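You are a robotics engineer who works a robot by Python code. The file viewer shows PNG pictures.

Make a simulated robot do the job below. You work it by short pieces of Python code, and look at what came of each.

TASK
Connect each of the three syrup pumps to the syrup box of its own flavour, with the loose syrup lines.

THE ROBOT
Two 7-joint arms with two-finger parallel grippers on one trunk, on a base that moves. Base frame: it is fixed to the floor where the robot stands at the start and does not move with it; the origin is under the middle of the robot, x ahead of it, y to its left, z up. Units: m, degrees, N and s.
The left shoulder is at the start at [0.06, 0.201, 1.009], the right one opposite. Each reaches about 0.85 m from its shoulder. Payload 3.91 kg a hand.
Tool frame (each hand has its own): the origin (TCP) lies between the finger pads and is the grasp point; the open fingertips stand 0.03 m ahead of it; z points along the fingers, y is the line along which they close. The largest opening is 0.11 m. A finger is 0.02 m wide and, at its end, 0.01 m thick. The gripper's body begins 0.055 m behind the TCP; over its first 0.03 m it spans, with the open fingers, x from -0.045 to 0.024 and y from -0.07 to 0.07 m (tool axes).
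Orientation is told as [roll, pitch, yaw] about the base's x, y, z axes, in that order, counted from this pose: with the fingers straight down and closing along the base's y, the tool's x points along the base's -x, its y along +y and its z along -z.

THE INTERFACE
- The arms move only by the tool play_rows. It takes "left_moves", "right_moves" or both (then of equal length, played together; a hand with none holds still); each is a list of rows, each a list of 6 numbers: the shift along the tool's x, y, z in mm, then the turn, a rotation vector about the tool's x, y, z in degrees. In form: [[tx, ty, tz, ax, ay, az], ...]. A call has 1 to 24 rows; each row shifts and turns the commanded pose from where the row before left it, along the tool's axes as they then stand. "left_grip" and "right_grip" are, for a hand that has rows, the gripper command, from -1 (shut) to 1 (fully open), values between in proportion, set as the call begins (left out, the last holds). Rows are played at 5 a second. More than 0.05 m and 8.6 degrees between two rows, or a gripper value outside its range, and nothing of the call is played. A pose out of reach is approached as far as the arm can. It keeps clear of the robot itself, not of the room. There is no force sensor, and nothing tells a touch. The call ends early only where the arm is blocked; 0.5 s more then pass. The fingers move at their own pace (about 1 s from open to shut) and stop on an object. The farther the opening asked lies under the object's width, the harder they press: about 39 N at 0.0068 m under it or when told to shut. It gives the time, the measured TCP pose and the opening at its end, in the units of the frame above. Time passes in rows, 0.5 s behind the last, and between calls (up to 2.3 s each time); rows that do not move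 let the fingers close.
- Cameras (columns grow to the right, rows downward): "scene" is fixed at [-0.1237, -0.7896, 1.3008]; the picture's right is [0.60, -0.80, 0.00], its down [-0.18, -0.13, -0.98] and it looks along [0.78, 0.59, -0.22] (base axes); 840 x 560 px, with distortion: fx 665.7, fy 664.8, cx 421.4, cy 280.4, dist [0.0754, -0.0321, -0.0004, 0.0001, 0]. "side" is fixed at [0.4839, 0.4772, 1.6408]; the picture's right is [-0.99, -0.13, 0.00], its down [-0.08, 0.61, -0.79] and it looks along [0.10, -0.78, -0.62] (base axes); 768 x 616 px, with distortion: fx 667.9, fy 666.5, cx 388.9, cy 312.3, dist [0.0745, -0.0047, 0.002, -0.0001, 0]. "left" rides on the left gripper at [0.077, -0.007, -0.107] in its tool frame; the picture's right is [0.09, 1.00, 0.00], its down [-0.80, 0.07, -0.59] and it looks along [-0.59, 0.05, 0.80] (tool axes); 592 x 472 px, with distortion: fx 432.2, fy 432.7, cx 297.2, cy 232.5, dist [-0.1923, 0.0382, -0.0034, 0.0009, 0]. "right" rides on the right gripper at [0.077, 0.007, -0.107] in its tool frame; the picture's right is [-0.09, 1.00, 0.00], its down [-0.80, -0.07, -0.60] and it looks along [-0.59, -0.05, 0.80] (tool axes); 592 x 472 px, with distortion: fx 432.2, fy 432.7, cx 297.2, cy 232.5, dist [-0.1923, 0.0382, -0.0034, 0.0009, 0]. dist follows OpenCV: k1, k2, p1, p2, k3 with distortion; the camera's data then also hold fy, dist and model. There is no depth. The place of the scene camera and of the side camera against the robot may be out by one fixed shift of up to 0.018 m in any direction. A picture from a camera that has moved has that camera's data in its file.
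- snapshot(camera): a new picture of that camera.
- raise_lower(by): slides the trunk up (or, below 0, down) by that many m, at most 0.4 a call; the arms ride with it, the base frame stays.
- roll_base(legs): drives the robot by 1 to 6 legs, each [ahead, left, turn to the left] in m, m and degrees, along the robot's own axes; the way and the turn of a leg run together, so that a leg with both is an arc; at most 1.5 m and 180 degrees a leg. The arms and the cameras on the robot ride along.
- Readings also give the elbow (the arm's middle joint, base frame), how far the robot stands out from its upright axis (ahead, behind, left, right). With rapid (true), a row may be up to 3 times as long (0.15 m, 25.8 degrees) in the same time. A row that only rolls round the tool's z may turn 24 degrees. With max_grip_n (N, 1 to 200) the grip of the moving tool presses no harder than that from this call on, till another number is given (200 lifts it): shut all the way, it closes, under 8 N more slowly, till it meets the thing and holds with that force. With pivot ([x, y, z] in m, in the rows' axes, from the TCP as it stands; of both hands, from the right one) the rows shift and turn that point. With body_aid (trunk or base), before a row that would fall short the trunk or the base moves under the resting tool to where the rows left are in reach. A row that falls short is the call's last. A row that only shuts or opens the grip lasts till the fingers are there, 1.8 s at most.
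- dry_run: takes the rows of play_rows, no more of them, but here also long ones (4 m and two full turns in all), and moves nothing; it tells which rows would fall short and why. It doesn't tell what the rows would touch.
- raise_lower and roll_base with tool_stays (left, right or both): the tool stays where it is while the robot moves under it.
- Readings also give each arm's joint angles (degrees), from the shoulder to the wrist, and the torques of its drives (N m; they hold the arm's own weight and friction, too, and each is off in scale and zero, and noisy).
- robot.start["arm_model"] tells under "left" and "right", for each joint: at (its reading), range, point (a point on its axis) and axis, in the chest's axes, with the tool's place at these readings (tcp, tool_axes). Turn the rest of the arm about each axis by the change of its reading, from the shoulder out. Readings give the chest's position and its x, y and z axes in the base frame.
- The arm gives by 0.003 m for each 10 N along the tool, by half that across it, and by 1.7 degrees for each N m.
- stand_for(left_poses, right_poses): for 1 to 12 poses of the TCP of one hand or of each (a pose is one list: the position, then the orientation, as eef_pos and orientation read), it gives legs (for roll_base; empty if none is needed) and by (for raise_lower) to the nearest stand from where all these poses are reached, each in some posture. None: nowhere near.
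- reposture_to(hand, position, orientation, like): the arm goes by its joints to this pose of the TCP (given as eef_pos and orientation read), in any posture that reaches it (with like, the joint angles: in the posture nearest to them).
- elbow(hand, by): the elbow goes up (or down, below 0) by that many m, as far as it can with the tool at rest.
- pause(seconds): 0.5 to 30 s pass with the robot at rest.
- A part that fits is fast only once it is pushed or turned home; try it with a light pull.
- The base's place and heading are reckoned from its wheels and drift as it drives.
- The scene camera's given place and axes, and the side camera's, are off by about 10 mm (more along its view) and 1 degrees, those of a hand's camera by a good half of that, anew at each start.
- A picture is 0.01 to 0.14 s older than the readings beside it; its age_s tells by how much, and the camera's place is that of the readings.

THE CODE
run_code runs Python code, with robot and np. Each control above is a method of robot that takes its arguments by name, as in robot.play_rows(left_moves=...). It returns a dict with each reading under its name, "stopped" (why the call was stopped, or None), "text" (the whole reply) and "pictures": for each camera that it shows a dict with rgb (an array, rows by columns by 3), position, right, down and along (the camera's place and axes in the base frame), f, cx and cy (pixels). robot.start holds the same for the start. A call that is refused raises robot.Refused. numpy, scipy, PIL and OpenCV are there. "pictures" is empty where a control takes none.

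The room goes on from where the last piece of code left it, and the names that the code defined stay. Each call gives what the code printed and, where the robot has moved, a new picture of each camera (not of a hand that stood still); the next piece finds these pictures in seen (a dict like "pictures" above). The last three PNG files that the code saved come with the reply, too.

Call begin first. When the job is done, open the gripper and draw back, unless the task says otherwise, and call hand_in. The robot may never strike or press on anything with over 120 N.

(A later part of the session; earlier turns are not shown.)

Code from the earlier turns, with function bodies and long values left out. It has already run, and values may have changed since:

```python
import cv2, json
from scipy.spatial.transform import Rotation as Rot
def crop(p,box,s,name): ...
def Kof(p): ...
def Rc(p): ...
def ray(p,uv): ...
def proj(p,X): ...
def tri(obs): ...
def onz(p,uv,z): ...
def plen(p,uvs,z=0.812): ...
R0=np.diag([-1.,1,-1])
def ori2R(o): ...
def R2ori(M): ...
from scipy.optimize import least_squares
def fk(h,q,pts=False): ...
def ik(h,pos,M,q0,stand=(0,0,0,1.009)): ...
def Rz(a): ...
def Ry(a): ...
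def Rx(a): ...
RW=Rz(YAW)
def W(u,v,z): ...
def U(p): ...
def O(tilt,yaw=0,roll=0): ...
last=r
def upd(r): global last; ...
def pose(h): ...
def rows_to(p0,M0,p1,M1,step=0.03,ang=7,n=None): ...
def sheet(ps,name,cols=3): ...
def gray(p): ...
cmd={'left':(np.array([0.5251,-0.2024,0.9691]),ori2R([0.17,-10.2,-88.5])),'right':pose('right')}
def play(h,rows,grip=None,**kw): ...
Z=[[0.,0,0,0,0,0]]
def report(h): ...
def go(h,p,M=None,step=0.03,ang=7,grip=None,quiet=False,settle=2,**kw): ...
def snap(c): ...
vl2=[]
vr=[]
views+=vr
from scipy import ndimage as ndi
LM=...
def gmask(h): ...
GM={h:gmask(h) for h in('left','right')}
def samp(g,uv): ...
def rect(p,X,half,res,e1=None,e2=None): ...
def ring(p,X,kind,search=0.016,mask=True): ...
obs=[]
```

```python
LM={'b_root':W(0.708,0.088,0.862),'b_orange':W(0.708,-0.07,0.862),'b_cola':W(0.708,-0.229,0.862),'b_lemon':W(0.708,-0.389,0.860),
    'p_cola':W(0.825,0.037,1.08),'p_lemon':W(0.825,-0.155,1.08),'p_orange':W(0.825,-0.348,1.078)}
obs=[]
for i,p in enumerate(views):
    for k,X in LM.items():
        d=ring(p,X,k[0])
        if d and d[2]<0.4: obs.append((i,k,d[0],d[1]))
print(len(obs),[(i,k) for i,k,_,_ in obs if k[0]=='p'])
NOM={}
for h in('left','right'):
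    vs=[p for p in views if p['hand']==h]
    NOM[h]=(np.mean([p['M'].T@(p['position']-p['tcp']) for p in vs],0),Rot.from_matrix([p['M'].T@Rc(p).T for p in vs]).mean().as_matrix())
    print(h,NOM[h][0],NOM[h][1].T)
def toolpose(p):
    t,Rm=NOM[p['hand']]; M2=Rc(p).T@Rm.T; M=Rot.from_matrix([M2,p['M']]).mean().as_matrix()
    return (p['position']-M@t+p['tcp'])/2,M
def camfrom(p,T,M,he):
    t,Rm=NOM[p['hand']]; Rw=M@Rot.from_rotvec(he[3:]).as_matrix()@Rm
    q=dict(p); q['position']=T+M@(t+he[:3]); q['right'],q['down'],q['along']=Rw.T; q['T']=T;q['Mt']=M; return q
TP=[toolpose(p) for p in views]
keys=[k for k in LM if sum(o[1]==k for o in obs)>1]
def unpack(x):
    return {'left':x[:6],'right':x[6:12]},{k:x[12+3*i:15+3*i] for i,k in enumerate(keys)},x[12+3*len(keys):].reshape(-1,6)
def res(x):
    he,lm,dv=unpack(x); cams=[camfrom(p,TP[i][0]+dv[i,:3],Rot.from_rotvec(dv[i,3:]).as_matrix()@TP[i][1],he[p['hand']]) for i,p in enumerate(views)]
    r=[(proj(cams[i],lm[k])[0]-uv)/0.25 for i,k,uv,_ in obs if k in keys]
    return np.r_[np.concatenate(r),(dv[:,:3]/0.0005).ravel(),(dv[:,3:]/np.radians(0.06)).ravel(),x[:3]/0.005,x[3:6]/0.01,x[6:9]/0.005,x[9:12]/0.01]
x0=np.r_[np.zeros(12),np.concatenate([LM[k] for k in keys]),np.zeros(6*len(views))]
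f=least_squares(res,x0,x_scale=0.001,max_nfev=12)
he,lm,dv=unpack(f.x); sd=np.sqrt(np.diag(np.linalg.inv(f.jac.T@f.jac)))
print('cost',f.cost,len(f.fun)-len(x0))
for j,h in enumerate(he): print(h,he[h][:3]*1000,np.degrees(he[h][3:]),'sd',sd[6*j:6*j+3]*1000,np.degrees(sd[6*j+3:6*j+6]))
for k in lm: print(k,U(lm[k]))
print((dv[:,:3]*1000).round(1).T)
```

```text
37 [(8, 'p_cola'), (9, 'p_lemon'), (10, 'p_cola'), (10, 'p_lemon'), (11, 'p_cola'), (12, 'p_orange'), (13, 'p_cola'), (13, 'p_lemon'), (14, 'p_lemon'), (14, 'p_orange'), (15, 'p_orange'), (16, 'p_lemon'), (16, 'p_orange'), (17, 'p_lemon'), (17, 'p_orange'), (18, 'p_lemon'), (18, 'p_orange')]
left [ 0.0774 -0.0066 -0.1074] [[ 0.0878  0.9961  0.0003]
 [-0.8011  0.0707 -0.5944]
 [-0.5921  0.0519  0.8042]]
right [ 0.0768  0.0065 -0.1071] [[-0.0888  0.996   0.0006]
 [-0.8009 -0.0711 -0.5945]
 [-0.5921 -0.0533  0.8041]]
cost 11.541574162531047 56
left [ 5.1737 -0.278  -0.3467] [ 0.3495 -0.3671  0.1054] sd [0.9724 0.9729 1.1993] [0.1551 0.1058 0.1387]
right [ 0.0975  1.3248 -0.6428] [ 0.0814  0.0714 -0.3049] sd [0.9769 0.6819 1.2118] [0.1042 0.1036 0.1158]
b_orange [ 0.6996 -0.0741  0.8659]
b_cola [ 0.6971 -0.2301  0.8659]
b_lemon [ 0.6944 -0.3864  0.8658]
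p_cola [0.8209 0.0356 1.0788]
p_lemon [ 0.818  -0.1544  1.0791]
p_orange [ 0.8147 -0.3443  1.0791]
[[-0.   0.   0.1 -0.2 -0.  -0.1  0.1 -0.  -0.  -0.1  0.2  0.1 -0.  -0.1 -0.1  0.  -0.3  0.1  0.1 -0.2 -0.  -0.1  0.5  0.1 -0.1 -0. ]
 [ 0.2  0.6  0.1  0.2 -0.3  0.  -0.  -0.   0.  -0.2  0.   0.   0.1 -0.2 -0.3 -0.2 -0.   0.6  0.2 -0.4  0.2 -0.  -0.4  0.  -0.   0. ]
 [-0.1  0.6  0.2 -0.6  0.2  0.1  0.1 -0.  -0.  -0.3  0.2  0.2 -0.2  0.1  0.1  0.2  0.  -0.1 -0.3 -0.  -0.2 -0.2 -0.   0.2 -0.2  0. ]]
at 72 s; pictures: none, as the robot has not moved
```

```python
HE={h:he[h].copy() for h in he}; PORT={k:v.copy() for k,v in lm.items()}
YAW=-9.74; RW=Rz(YAW)
for k in PORT: print(k,U(PORT[k]))
def cal(p):
    T,M=toolpose(p); return camfrom(p,T,M,HE[p['hand']])
CV=[camfrom(p,TP[i][0]+dv[i,:3],Rot.from_rotvec(dv[i,3:]).as_matrix()@TP[i][1],HE[p['hand']]) for i,p in enumerate(views)]
def zoom(p,c,half,s,draw=None,grid=10):
    x0,y0=int(c[0]-half),int(c[1]-half)
    A=np.array([[s,0,-x0*s],[0,s,-y0*s]],float)
    im=cv2.warpAffine(p['rgb'],A,(int(2*half*s),int(2*half*s)),flags=cv2.INTER_CUBIC)
    for pl,col in (draw or []):
        q=(proj(p,pl)-[x0,y0])*s
        cv2.polylines(im,[(q*16).astype(np.int32)],False,col,1,cv2.LINE_AA,4)
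    if grid:
        for x in range((x0//grid+1)*grid,x0+2*half,grid):
            cv2.line(im,(int((x-x0)*s),0),(int((x-x0)*s),6),(255,0,0),1)
            if x%(2*grid)==0: cv2.putText(im,str(x),(int((x-x0)*s)-12,18),0,0.4,(255,0,0),1)
        for y in range((y0//grid+1)*grid,y0+2*half,grid):
            cv2.line(im,(0,int((y-y0)*s)),(6,int((y-y0)*s)),(255,0,0),1)
            if y%(2*grid)==0: cv2.putText(im,str(y),(8,int((y-y0)*s)+4),0,0.4,(255,0,0),1)
    return im
Bg,_e=tri([(CV[2],(76,110)),(CV[3],(442,128)),(CV[4],(307,113)),(CV[5],(193,70)),(CV[6],(204,177)),(CV[7],(402,168)),(CV[21],(435,100))]);print(U(Bg),_e)
Cw,_e=tri([(CV[2],(339,78)),(CV[5],(407,113)),(CV[6],(381,123)),(CV[25],(240,133))]);print(U(Cw),_e)
Bw,_e=tri([(CV[3],(491,46)),(CV[4],(248,42)),(CV[6],(196,105)),(CV[7],(327,143)),(CV[24],(500,110))]);print(U(Bw),_e)
Cg,_e=tri([(CV[5],(481,66)),(CV[6],(406,50)),(CV[25],(317,113))]);print(U(Cg),_e)
sheet([zoom(CV[i],proj(CV[i],X)[0],70,4) for i,X in [(3,Bg),(6,Bg),(7,Bg),(2,Cw),(6,Cw),(25,Cw)]],'a.png')
```

```text
b_orange [ 0.7008 -0.0626  0.8659]
b_cola [ 0.7008 -0.2187  0.8659]
b_lemon [ 0.7006 -0.3749  0.8658]
p_cola [0.8202 0.049  1.0788]
p_lemon [ 0.8205 -0.141   1.0791]
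p_orange [ 0.8202 -0.3309  1.0791]
[ 0.6343 -0.1651  0.8352] [0.9, 1.3, 0.4, 1.3, 0.6, 3.1, 0.5]
[ 0.6075 -0.0525  0.8289] [0.6, 1.2, 0.8, 0.7]
[ 0.5832 -0.1655  0.8316] [1.1, 1.0, 0.9, 1.2, 0.5]
[ 0.5563 -0.0507  0.831 ] [0.7, 0.5, 0.9]
at 72 s; pictures: a.png
```

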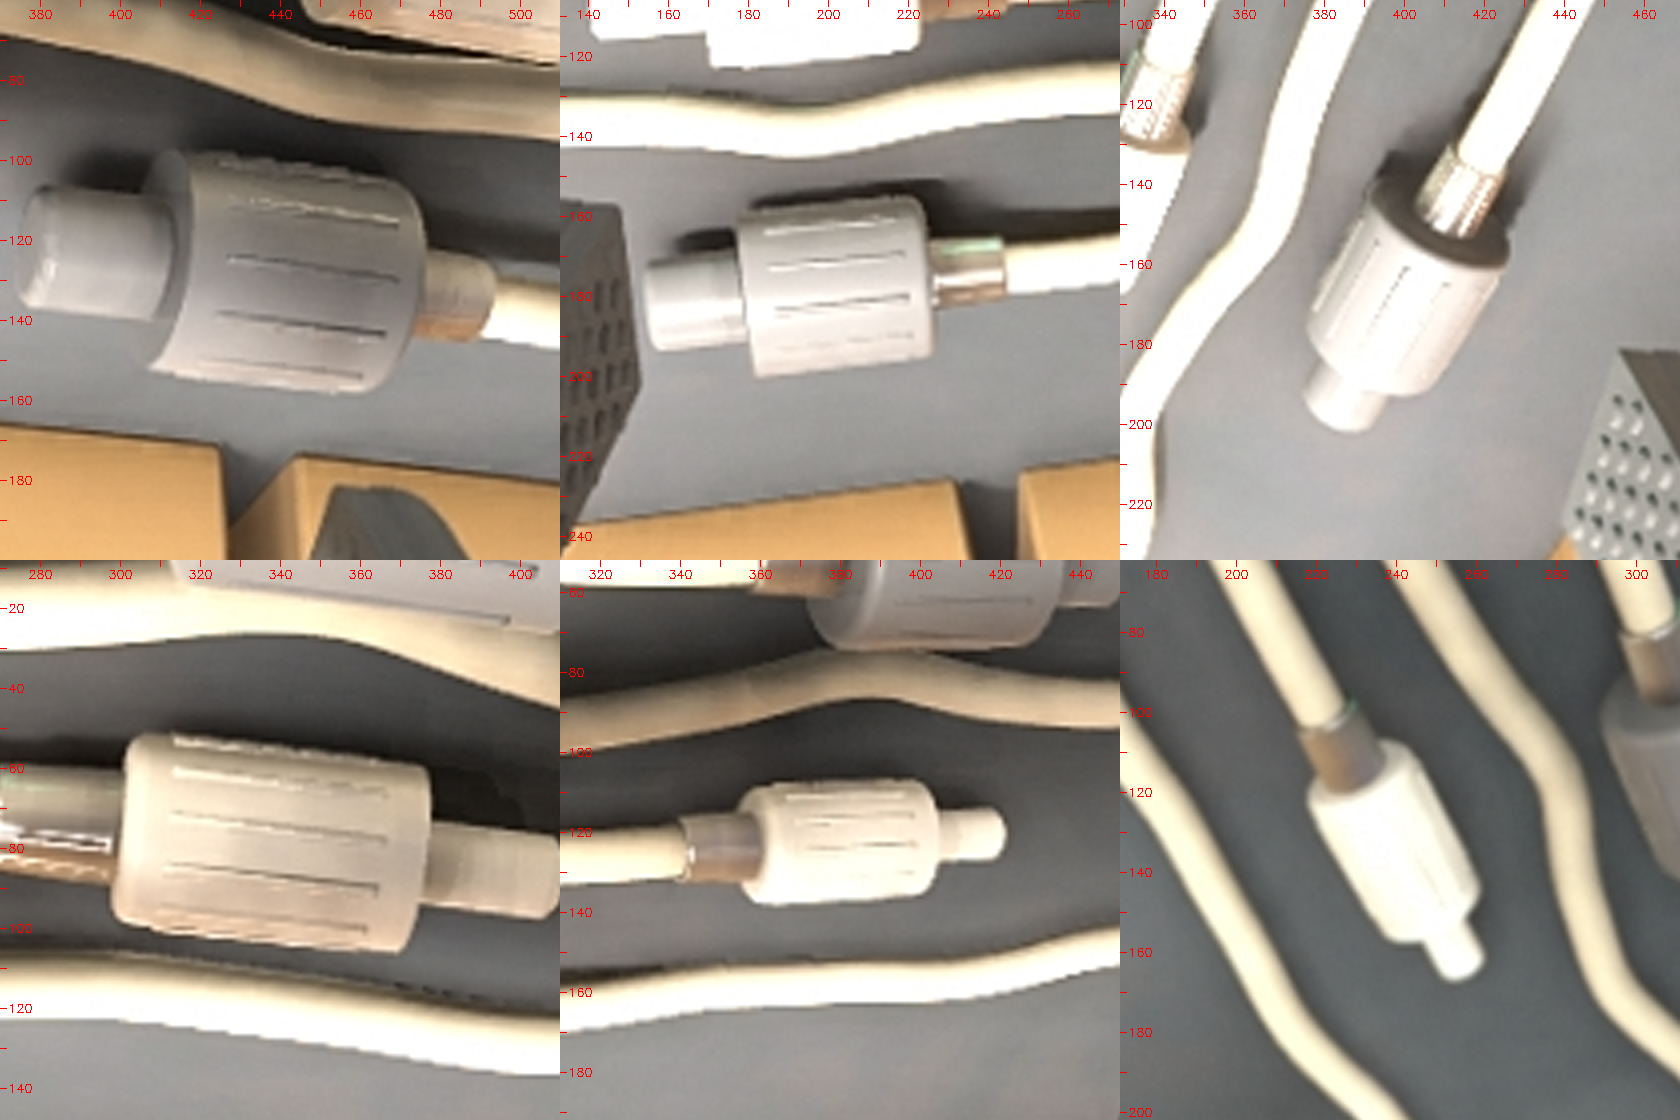

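```python
DIM={'g':np.array([0.013,0.028,0.0075,0.015]),'w':np.array([0.009,0.028,0.004,0.013])}  # body R, body L, nose r, nose L
def axdir(yaw,pit): return W(np.cos(pit)*np.cos(yaw),np.cos(pit)*np.sin(yaw),np.sin(pit))
NT=48; TH=np.linspace(0,2*np.pi,NT,endpoint=False)
def parts(S,a,dim):
    e1=np.cross([0,0,1.],a);e1/=np.linalg.norm(e1);e2=np.cross(a,e1); C=np.cos(TH)[:,None]*e1+np.sin(TH)[:,None]*e2
    Rb,Lb,rn,Ln=dim; c=0.0012
    prof=[[(0,Rb-0.0003),(-0.0005,Rb),(-Lb+c*1.3,Rb),(-Lb,Rb-c*1.3)],[(0,rn),(Ln-c,rn),(Ln,rn-c)],[(-Lb,0.0052),(-Lb-0.012,0.0052)]]
    return [np.concatenate([S+a*x+C*r for x,r in pr]) for pr in prof]
def outline(p,S,a,dim,mask=None):
    Ps=parts(S,a,dim); uv=[proj(p,P) for P in Ps]; hs=[cv2.convexHull(u.astype(np.float32),returnPoints=False)[:,0] for u in uv]; out=[]
    for k in (0,1):
        h=hs[k]; cen=uv[k][h].mean(0)
        for i,j in zip(h,np.roll(h,-1)):
            d=uv[k][j]-uv[k][i]; Ln=np.linalg.norm(d)
            if Ln<0.3: continue
            n=np.array([d[1],-d[0]])/Ln; n*=np.sign(n@(uv[k][i]-cen)); m=max(1,int(Ln/2))
            for t in (np.arange(m)+.5)/m:
                q=uv[k][i]+t*d
                if not(4<q[0]<p['rgb'].shape[1]-5 and 4<q[1]<p['rgb'].shape[0]-5): continue
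                if mask is not None and mask[int(q[1]),int(q[0])]: continue
                if any(cv2.pointPolygonTest(uv[o][hs[o]].astype(np.float32),tuple(map(float,q)),True)>-1.0 for o in range(3) if o!=k): continue
                out.append((k,i,j,t,q,n))
    return out
def fitplug(cams,S,yaw,pit,kind,freedim=False,freepit=True,rng=(5,3,2,1.5),masks=None,prior=None):
    x=np.r_[S,yaw,pit,DIM[kind]]; xi=x.copy()
    free=[0,1,2,3]+([4] if freepit else [])+([5,6,7,8] if freedim else [])
    for w in rng:
        data=[]
        for ci,p in enumerate(cams):
            mk=masks[ci] if masks is not None else (GM[p['hand']] if 'hand' in p else None)
            ol=outline(p,x[:3],axdir(x[3],x[4]),x[5:],mk); 
            if not ol: continue
            Gs=[cv2.GaussianBlur(p['rgb'][...,c].astype(np.float32),(0,0),0.6) for c in range(3)]
            s=np.arange(-w-0.5,w+0.51,0.25); rows=[]
            for k,i,j,t,q,n in ol:
                px=q+s[:,None]*n; v=np.array([samp(G,px) for G in Gs]); dv_=v[:,4:]-v[:,:-4]; g=np.linalg.norm(dv_,axis=0)
                if kind=='w': g=g*(dv_.sum(0)<0)
                m=g.argmax()
                if g[m]>8 and 0<m<len(g)-1: rows.append((k,i,j,t,*px[m+2],*n))
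            if rows: data.append((p,np.array(rows)))
        def f(y):
            z=x.copy(); z[free]=y; Ps=parts(z[:3],axdir(z[3],z[4]),z[5:]); r=[]
            for p,D in data:
                uv=[proj(p,P) for P in Ps[:2]]; off=np.array([0,len(uv[0])])[D[:,0].astype(int)]; uv=np.concatenate(uv)
                q=uv[off+D[:,1].astype(int)]*(1-D[:,3:4])+uv[off+D[:,2].astype(int)]*D[:,3:4]
                r.append(((q-D[:,4:6])*D[:,6:8]).sum(1))
            if prior is not None: r.append(prior(z))
            return np.concatenate(r)
        o=least_squares(f,x[free],loss='soft_l1',f_scale=0.4,x_scale=np.r_[.001,.001,.001,.03,.03,.001,.001,.001,.001][free]); x[free]=o.x
    print(kind,'shoulder',U(x[:3]),'yaw,pit',np.degrees(x[3:5]).round(1),'dim',(x[5:]*1000).round(1),'med',np.median(abs(o.fun)).round(2),len(o.fun))
    return x
def showplug(p,x,half=70,s=4):
    Ps=parts(x[:3],axdir(x[3],x[4]),x[5:]); c=proj(p,x[:3]-0.008*axdir(x[3],x[4]))[0]; im=zoom(p,c,half,s); x0,y0=int(c[0]-half),int(c[1]-half)
    for k,i,j,t,q,n in outline(p,x[:3],axdir(x[3],x[4]),x[5:]): cv2.circle(im,tuple(((q-[x0,y0])*s).round().astype(int).tolist()),1,(0,255,0),-1)
    return im
h2=np.pi/2
xBg=fitplug([CV[i] for i in(2,3,4,5,6,7,21)],Bg+W(0,-.014,-.002),-h2,0,'g',True)
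xCg=fitplug([CV[i] for i in(0,5,6,25)],Cg+W(0,.014,0),h2,0,'g',True)
xBw=fitplug([CV[i] for i in(0,3,4,6,7,24)],Bw+W(0,-.014,-.002),-h2,0,'w',True)
xCw=fitplug([CV[i] for i in(0,2,5,6,25)],Cw+W(0,.014,0),h2,0,'w',True)
sheet([showplug(CV[i],x) for i,x in [(3,xBg),(6,xBg),(7,xBg),(2,xCw),(6,xCw),(25,xCw)]],'a.png')
for i,uv in [(2,(290,169)),(3,(305,162)),(20,(310,158)),(21,(310,157))]:
    o,d=ray(CV[i],uv); print('box bottom',U(o+d*(0.7008-U(o)[0])/U(d)[0]))
```

```text
g shoulder [ 0.6361 -0.1796  0.8336] yaw,pit [-90.2   0.2] dim [12.7 28.1  7.  15. ] med 0.31 746
g shoulder [ 0.5554 -0.0395  0.8327] yaw,pit [90.4  1.7] dim [12.7 28.   7.  14.5] med 0.44 404
w shoulder [ 0.5844 -0.1793  0.83  ] yaw,pit [-90.    0.7] dim [ 9.4 27.7  4.  15.1] med 0.34 590
w shoulder [ 0.6075 -0.0399  0.8293] yaw,pit [90.2  0.2] dim [ 9.2 28.2  4.1 15. ] med 0.27 554
box bottom [ 0.7008 -0.0661  0.8231]
box bottom [ 0.7008 -0.2214  0.8235]
box bottom [ 0.7008 -0.3764  0.8229]
box bottom [ 0.7008 -0.2196  0.8228]
at 72 s; pictures: a.png
```

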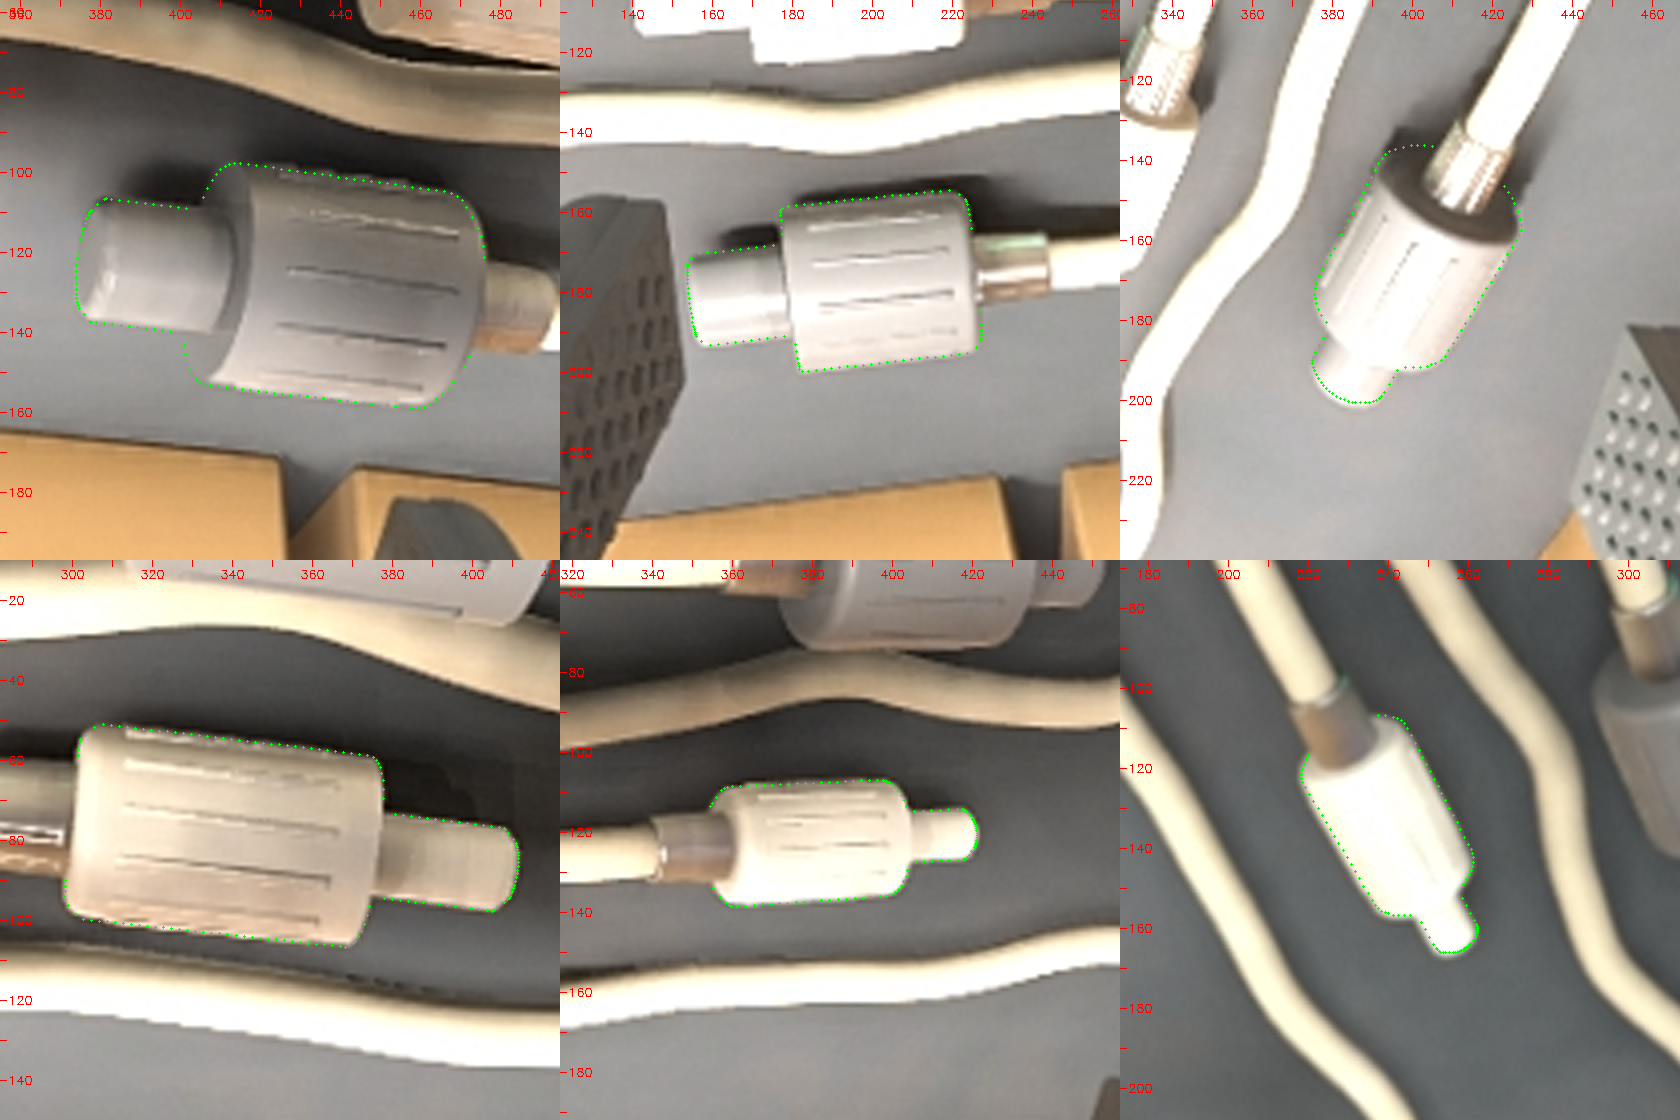

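```python
DIM={'g':np.array([0.0126,0.028,0.007,0.015]),'w':np.array([0.0092,0.028,0.004,0.015])}
ZT=0.8208
def fingers(p,w=0.11):
    out=[]
    for s in(-1,1):
        y=s*w/2
        for pl in ([(0.01,y,-0.05),(0.01,y,0.03),(-0.01,y,0.03),(-0.01,y,-0.05)],[(0.01,y,0.03),(0.01,y+s*0.01,0.03),(0.01,y+s*0.01,0.0)]):
            pl=np.array(pl); pl=np.concatenate([np.linspace(a,b,8) for a,b in zip(pl[:-1],pl[1:])]); out.append((p['T']+pl@p['Mt'].T,(0,255,0)))
    return out
sheet([zoom(CV[i],c,70,4,fingers(CV[i])) for i,c in [(2,(120,215)),(2,(480,235)),(20,(120,225)),(20,(485,205))]],'a.png',2)
```

```text
at 72 s; pictures: a.png
```

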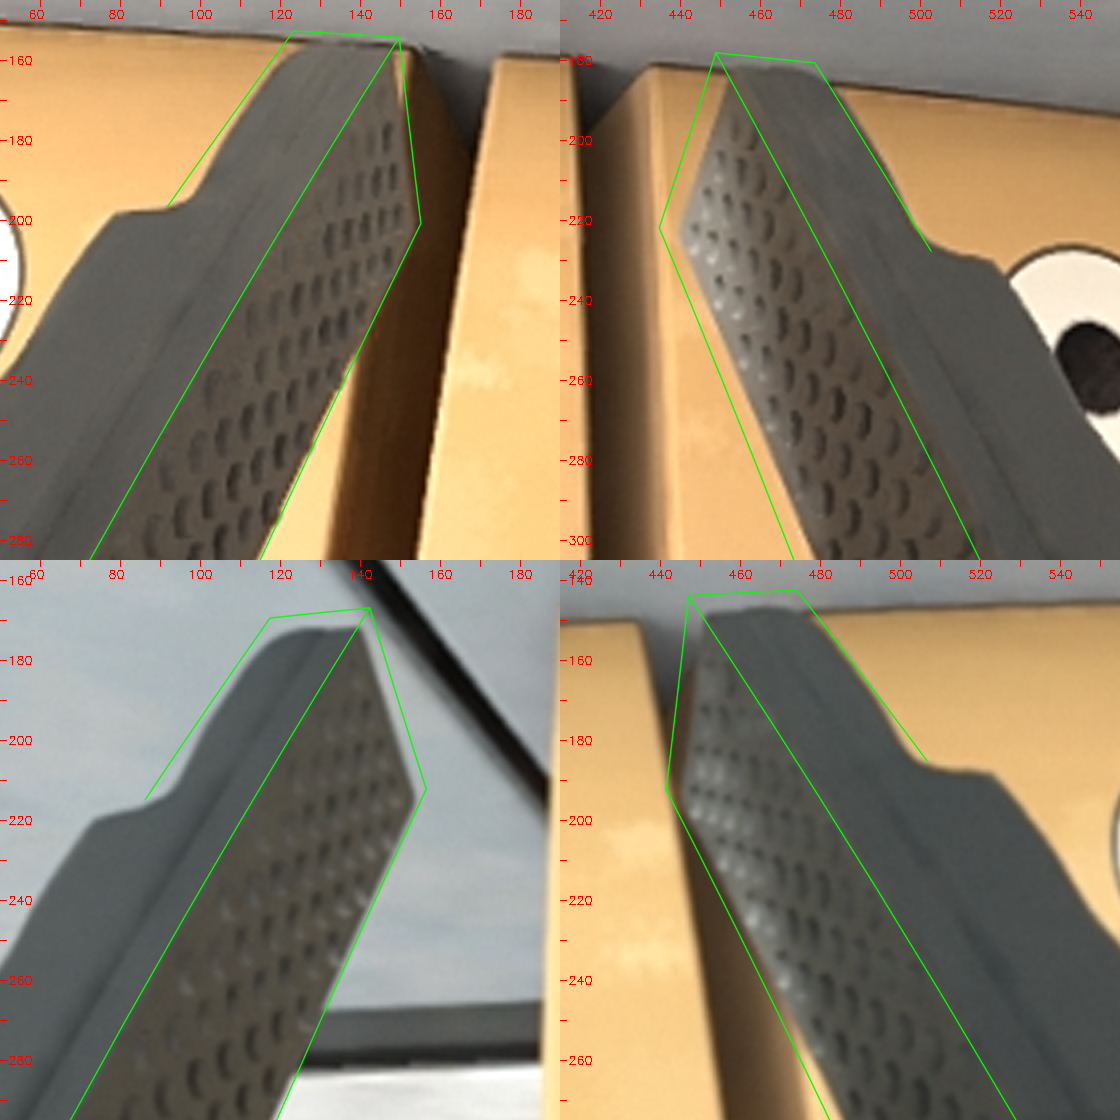

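```python
def topmap(p,u0=0.42,u1=0.72,v0=-0.45,v1=0.22,z=None,res=0.0005,g=0.05):
    z=ZT+0.004 if z is None else z
    us=np.arange(u1,u0,-res); vs=np.arange(v1,v0,-res); V,Uu=np.meshgrid(vs,us)
    X=np.stack([Uu,V,np.full_like(V,z)],-1).reshape(-1,3)@RW.T
    c=(X-p['position'])@Rc(p).T; n=c[:,:2]/np.maximum(c[:,2:],1e-6); r2=(n**2).sum(1,keepdims=True); k=p['dist']
    d=n*(1+k[0]*r2+k[1]*r2**2)+np.c_[2*k[2]*n[:,0]*n[:,1]+k[3]*(r2[:,0]+2*n[:,0]**2),k[2]*(r2[:,0]+2*n[:,1]**2)+2*k[3]*n[:,0]*n[:,1]]
    uv=d*[p['f'],p['fy']]+[p['cx'],p['cy']]; uv[(r2[:,0]>1.5)]=-10
    uv=uv.reshape(*V.shape,2).astype(np.float32); im=cv2.remap(p['rgb'],uv[...,0],uv[...,1],cv2.INTER_CUBIC)
    for u in np.arange(np.ceil(u0/g)*g,u1,g):
        y=int((u1-u)/res); im[y:y+1,::4]=(255,0,0); cv2.putText(im,'%.2f'%u,(2,y-2),0,0.45,(255,0,0),1)
    for v in np.arange(np.ceil(v0/g)*g,v1,g):
        x=int((v1-v)/res); im[::4,x:x+1]=(255,0,0); cv2.putText(im,'%.2f'%v,(x+2,12),0,0.45,(255,0,0),1)
    return im
sheet([topmap(CV[25]),topmap(CV[6])],'a.png',1)
```

```text
at 72 s; pictures: a.png
```

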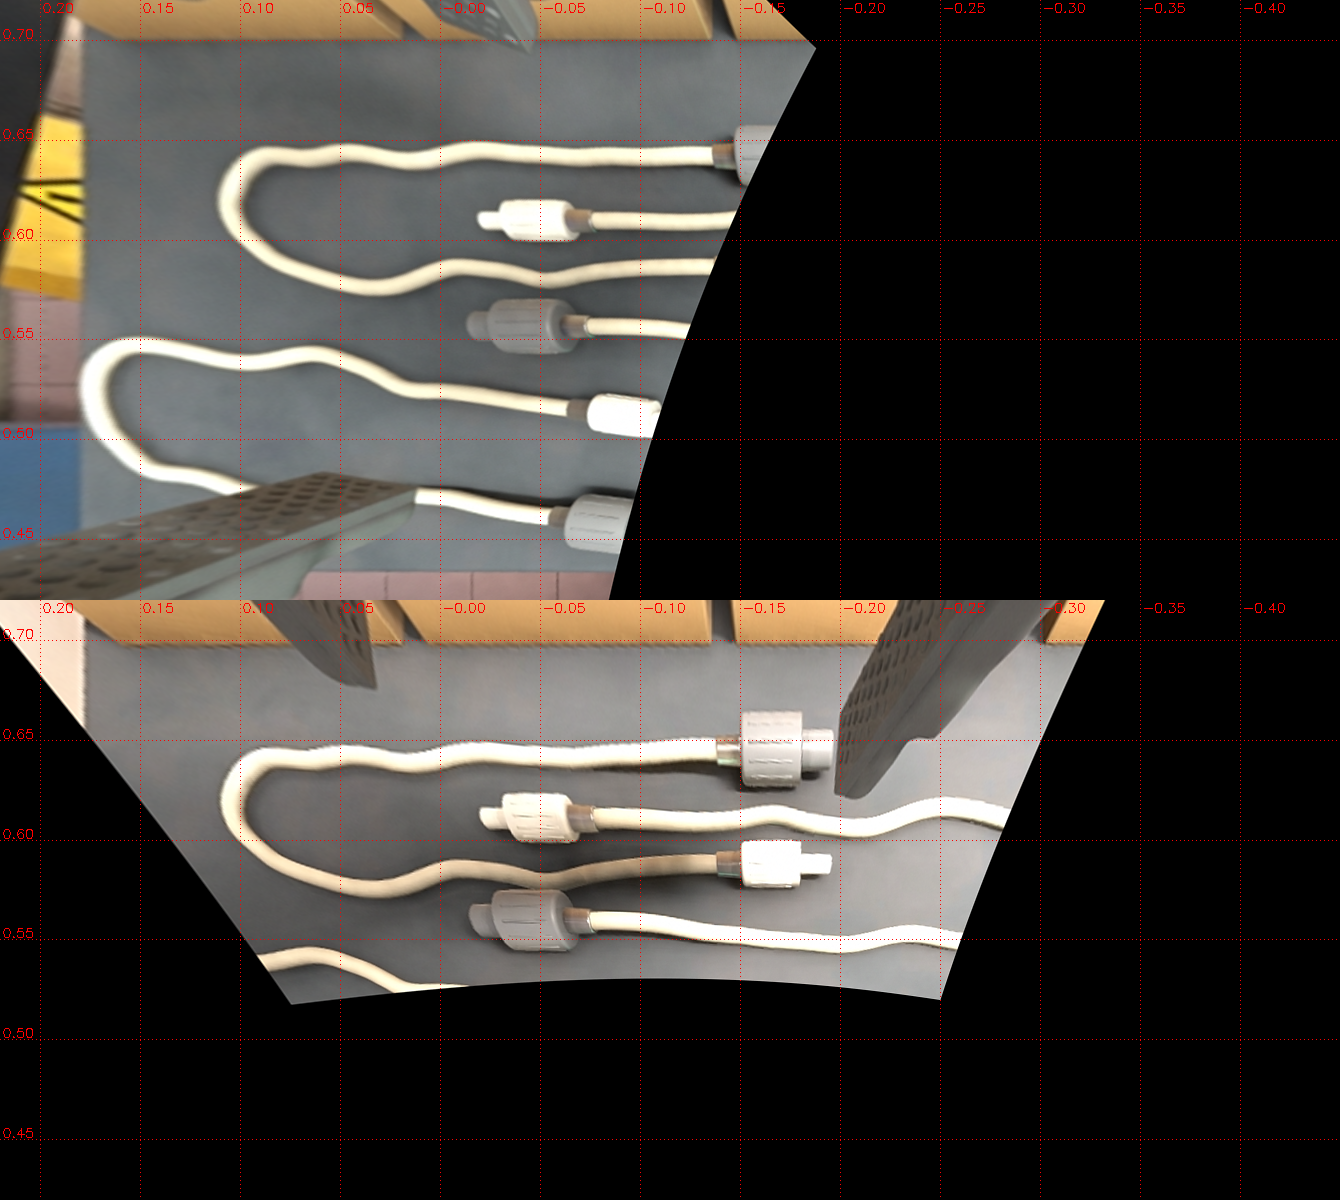

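```python
def gw(w): return float(np.clip(-1+2*w/0.11,-1,1))
def grasp_pose(x,depth,ahead=0.029,tilt=35,roll=0):
    # depth: how far the fingers' lowest corner lies under the plug axis; ahead: shoulder ahead of the TCP
    t=np.radians(tilt); low=0.03*np.cos(t)+0.01*np.sin(t)
    F=RW@Rz(np.degrees(x[3]))@Ry(-np.degrees(x[4]))@Rx(roll)
    return x[:3]+F@np.array([-ahead,0,low-depth]),F@Ry(-tilt)@R0
def plug_in_tool(p,x): return p['Mt'].T@(x[:3]-p['T']),p['Mt'].T@axdir(x[3],x[4])
def fmask(p,w):
    m=np.zeros((472,592),np.uint8); m[GM[p['hand']]>0]=0; m[330:]=1
    for s in(-1,1):
        for z0,z1,th in((-0.06,0.0,0.016),(0.0,0.03,0.0105)):
            P=np.array([(x,s*y,z) for x in(-0.0105,0.0105) for y in(w/2-0.0005,w/2+th) for z in(z0,z1)])
            cv2.fillConvexPoly(m,cv2.convexHull(proj(p,p['T']+P@p['Mt'].T).astype(np.int32)),1)
    return cv2.dilate(m,np.ones((5,5),np.uint8))
def look(h): 
    p=cal(snap(h)); p['w']=last[h+'_grip_width']; return p
x=xCg.copy(); x[2]=ZT+0.0126; x[4]=0; x[5:]=DIM['g']
gp,gM=grasp_pose(x,0.010)
go('right',gp+[0,0,0.07],gM,grip=gw(0.034))
go('right',gp+[0,0,0.022],gM,step=0.02)
p=look('right'); x1=fitplug([p],x[:3],x[3],0,'g',freepit=False,masks=[fmask(p,p['w'])],prior=lambda z:[(z[2]-ZT-0.0126)*20000])
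print(U(p['T']),U(gp))
sheet([showplug(p,x1,110,3),zoom(p,proj(p,x1[:3])[0],110,3,fingers(p,p['w']))],'a.png',2)
```

```text
right cmd [ 0.5556 -0.0685  0.9237] meas-cmd mm [ 1.6 -1.2 -1.2] deg [-0.2  -0.33 -0.13] w 0.0338 q [2.8, 66.7, 45.4, 86.4, -46.4, 38.9, -34.8]
right cmd [ 0.5556 -0.0685  0.8757] meas-cmd mm [ 2.4 -2.4 -3.7] deg [-0.4  -0.17 -0.22] w 0.0338 q [3.8, 72.1, 42.8, 85.9, -50.4, 34.8, -34.9]
g shoulder [ 0.5548 -0.0405  0.8334] yaw,pit [89.2  0. ] dim [12.6 28.   7.  15. ] med 0.35 84
[ 0.5575 -0.0712  0.8722] [ 0.5556 -0.0685  0.8537]
at 74 s; pictures: scene, right, side, a.png
```

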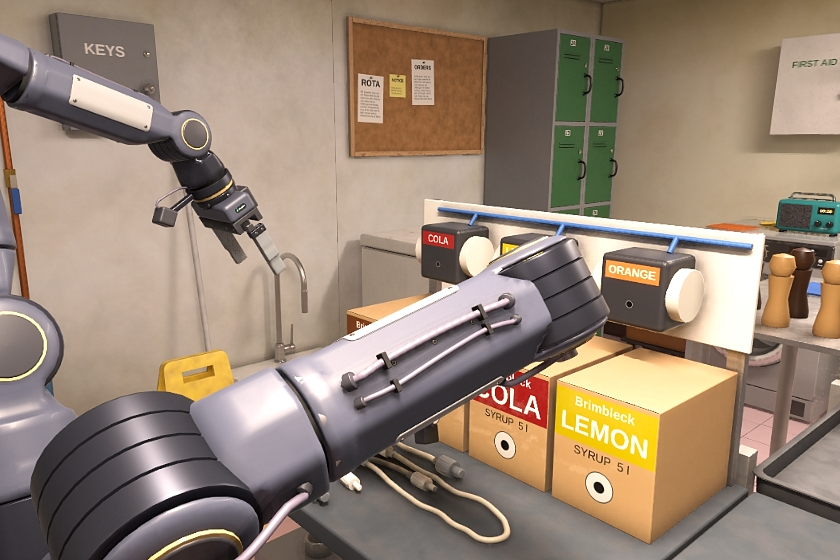

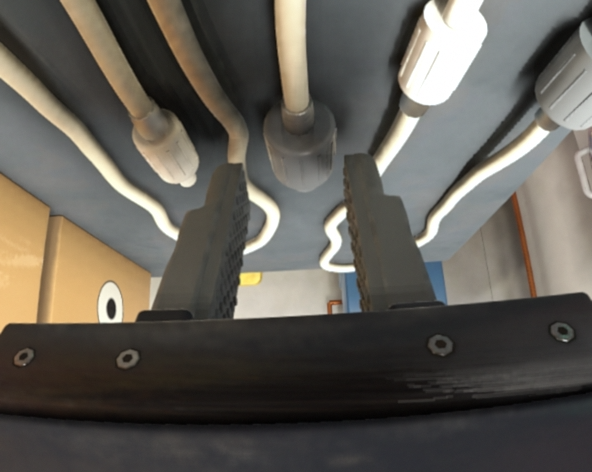

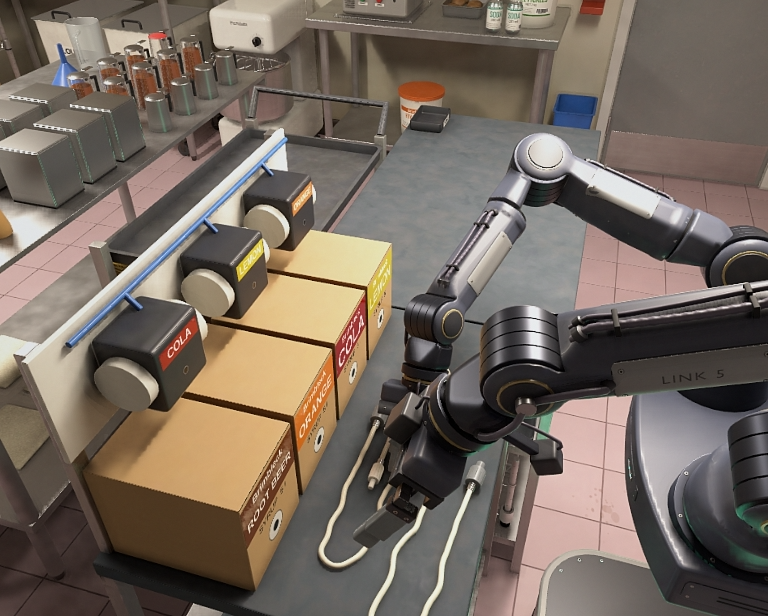

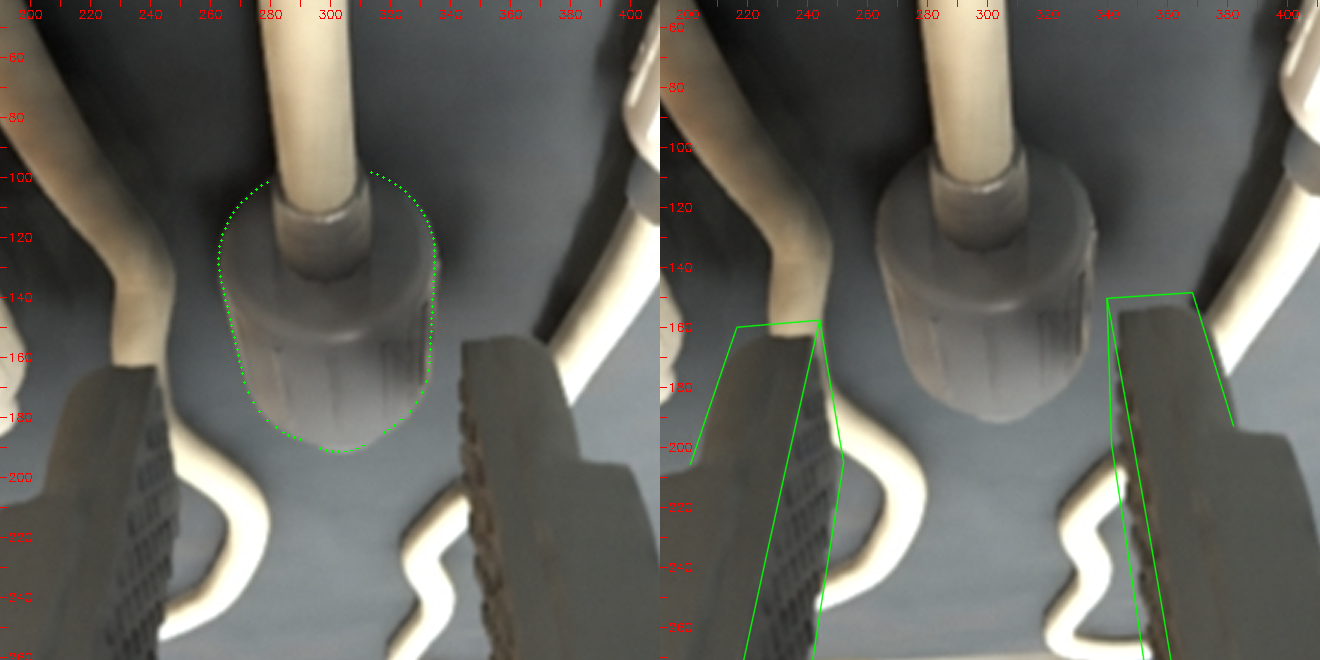

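```python
def meas(h):
    p=look(h); return p['T'],p['Mt'],p
def fine(h,P,M=None,step=0.01,n=1,T=None,Mt=None,grip=None,tol=0.0006,**kw):
    for i in range(n):
        if T is None: T,Mt,p=meas(h)
        if i>0 and np.linalg.norm(P-T)<tol: break
        c,Mc=cmd[h]; M2=Mc if M is None else (M@Mt.T)@Mc
        go(h,c+(P-T),M2,step=step,quiet=True,grip=grip,**kw); T=None
    T,Mt,p=meas(h); print(h,'at',U(T),'err',(U(T-P)*1000).round(1),'' if M is None else np.degrees(RW.T@Rot.from_matrix(Mt@M.T).as_rotvec()).round(2),'w',p['w'])
    return p
x[:3]=(x[:3]+x1[:3])/2
gp,gM=grasp_pose(x,0.010)
p=fine('right',gp+W(-0.0032,0,0.010),gM)
p=fine('right',gp+W(-0.0032,0,0.0),gM,step=0.004)
sheet([zoom(p,proj(p,x1[:3])[0],110,3,fingers(p,p['w']))],'a.png',1)
```

```text
right at [ 0.5525 -0.0681  0.8643] err [0.4 0.9 0.6] [-0.12  0.22 -0.18] w 0.0338
right at [ 0.551  -0.0684  0.8566] err [-1.1  0.6  2.8] [ 0.39 -0.11 -0.02] w 0.0338
at 76 s; pictures: scene, right, side, a.png
```

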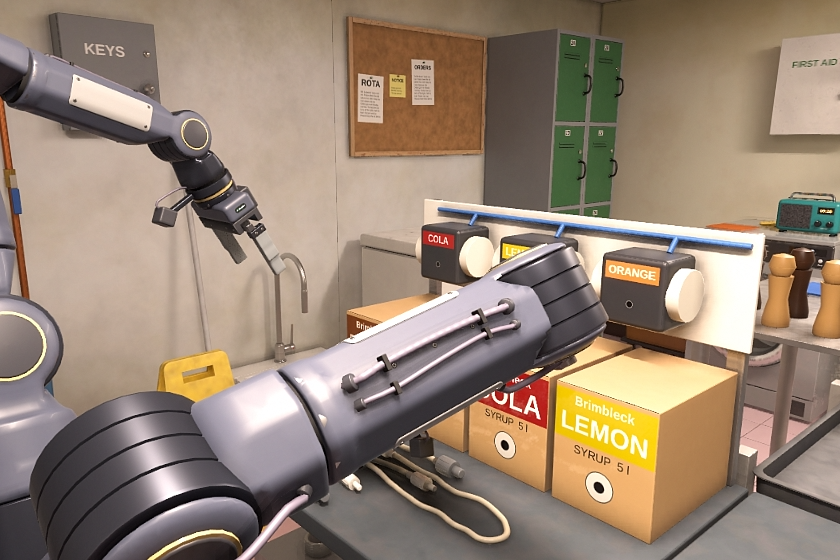

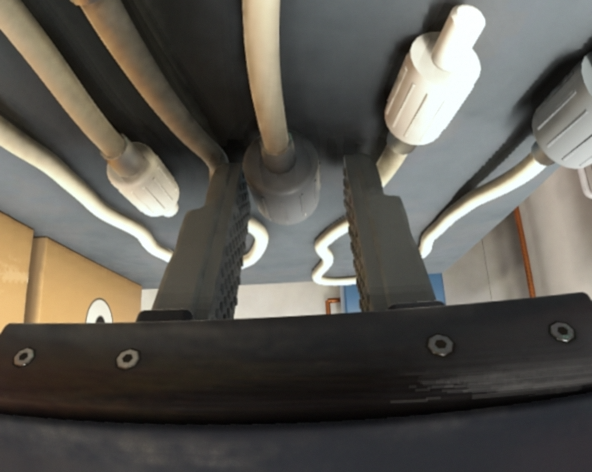

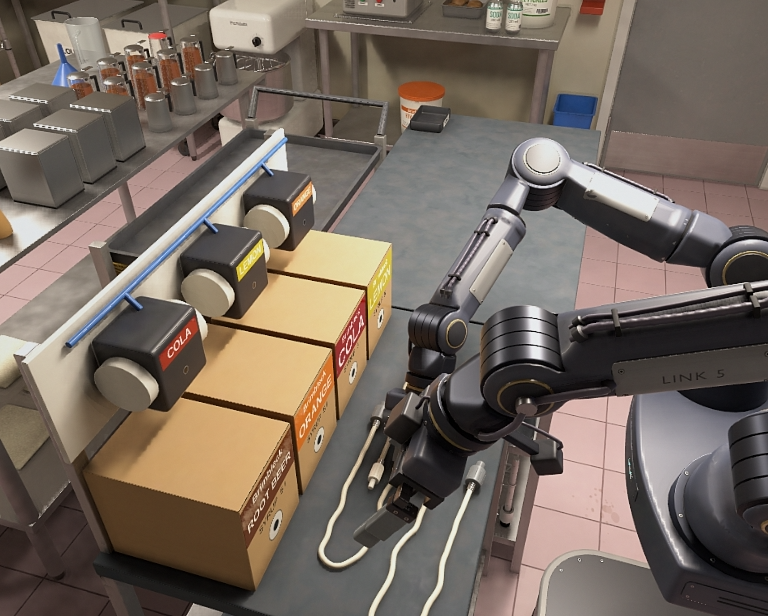

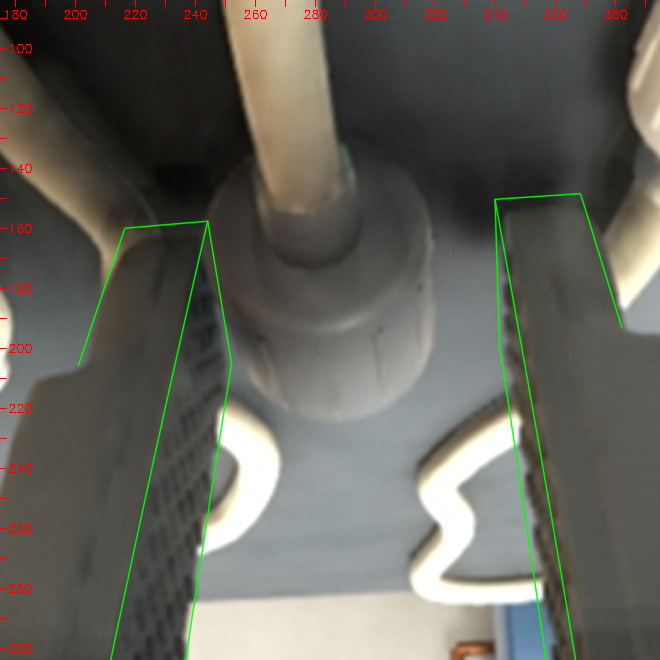

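```python
go('right',cmd['right'][0]+[0,0,0.003],grip=gw(0.029),settle=4,quiet=True)
p=fine('right',gp+W(-0.0062,0,0.002),gM,step=0.004)
p=fine('right',gp+W(-0.0062,0,0.0),gM,step=0.004)
pa=p
play('right',Z*5,grip=-1)
p=look('right'); print(U(p['T']),p['w'])
x2=fitplug([p],x[:3]+W(-0.0062,0,0),x[3],0,'g',masks=[fmask(p,p['w'])],prior=lambda z:[(z[2]-ZT-0.0126)*3000,z[4]*30])
print(plug_in_tool(p,x2))
sheet([zoom(pa,(295,180),80,4),showplug(p,x2,80,4)],'a.png',2)
```

```text
right at [ 0.5496 -0.0673  0.8554] err [ 0.4  1.7 -0.3] [ 0.29 -0.05 -0.13] w 0.0291
right at [ 0.5496 -0.0702  0.8547] err [ 0.5 -1.1  1. ] [-0.11 -0.43 -0.16] w 0.0291
[ 0.5498 -0.0702  0.855 ] 0.0231
g shoulder [ 0.5495 -0.0393  0.8337] yaw,pit [90.9  2.1] dim [12.6 28.   7.  15. ] med 0.23 22
(array([-0.0132,  0.0003,  0.0351]), array([-0.8411,  0.0111,  0.5407]))
at 81 s; pictures: scene, right, side, a.png
```

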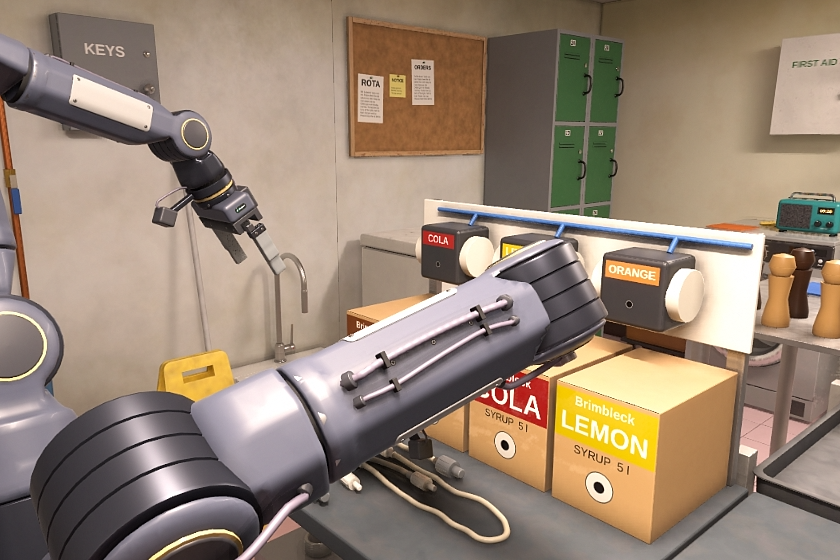

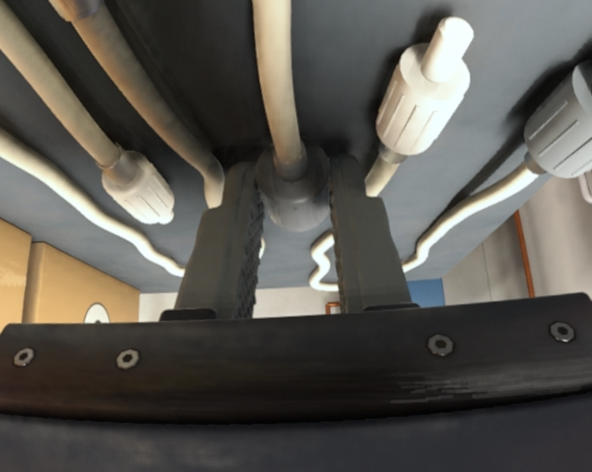

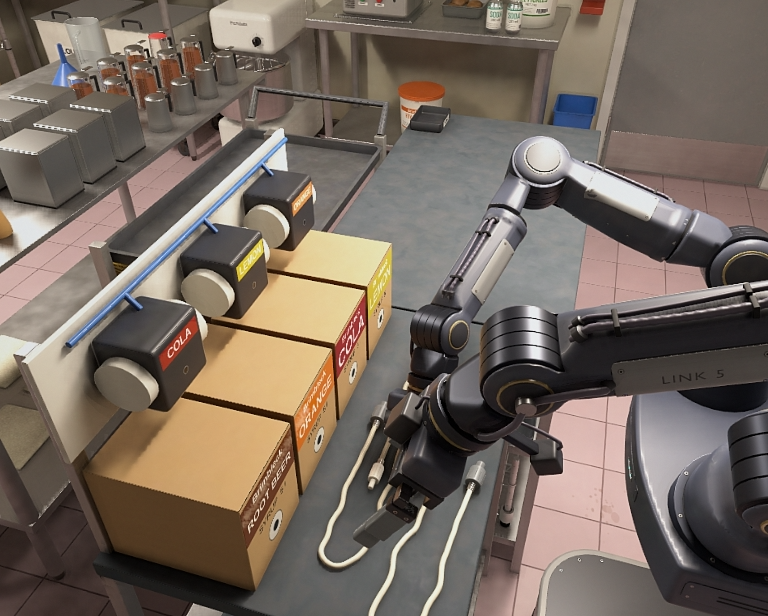

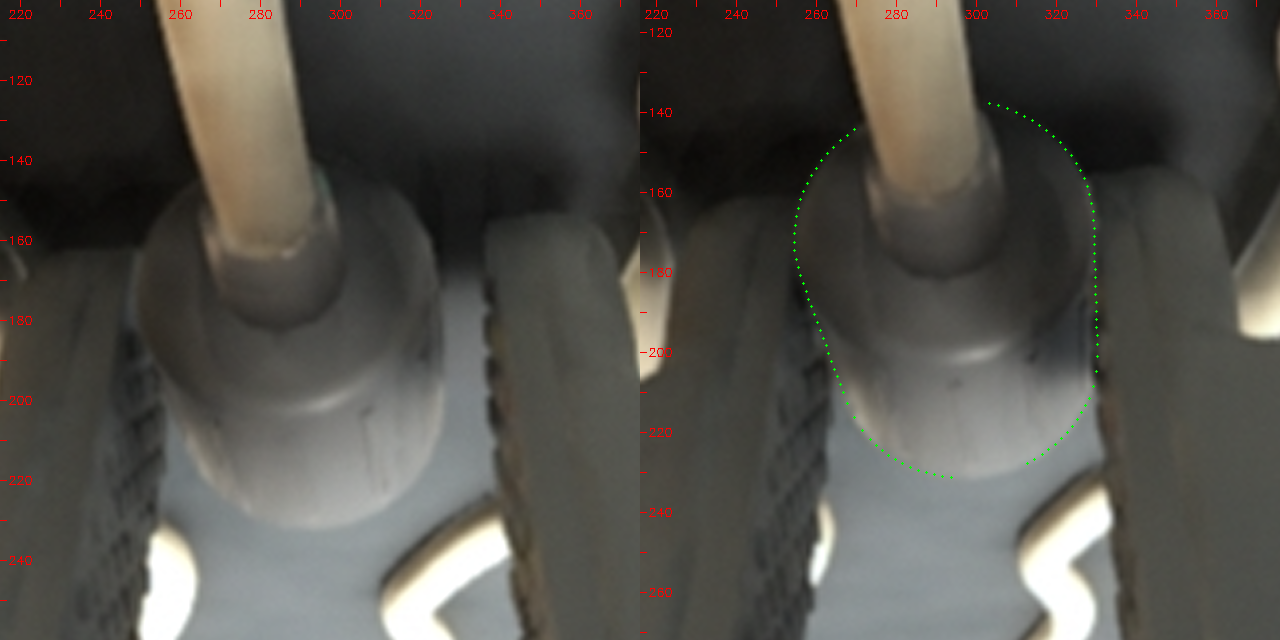

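```python
pg=p
go('right',cmd['right'][0]+[0,0,0.06],step=0.02)
go('right',W(0.54,-0.20,0.93),O(35,60),step=0.025)
s1=robot.snapshot(camera='side')['pictures']['side']
go('right',W(0.56,-0.375,0.91),O(35,0),step=0.025)
crop(s1,(280,280,560,616),3,'a.png')
```

```text
right cmd [ 0.5473 -0.0695  0.916 ] meas-cmd mm [ 0.6 -0.6 -0.1] deg [-0.36  0.08 -0.25] w 0.0231 q [3.0, 66.6, 44.7, 88.7, -47.5, 36.7, -33.3]
right cmd [ 0.54 -0.2   0.93] meas-cmd mm [ 1.  -0.7 -0.2] deg [-0.38 -0.06 -0.13] w 0.0231 q [4.2, 42.5, 25.1, 112.5, -52.2, 13.1, -0.6]
right cmd [ 0.56  -0.375  0.91 ] meas-cmd mm [ 0.7 -3.1  1. ] deg [-0.25 -0.   -0.03] w 0.0231 q [-39.5, 43.1, -43.8, 123.5, -18.7, -11.7, 26.9]
at 86 s; pictures: scene, right, side, a.png
```

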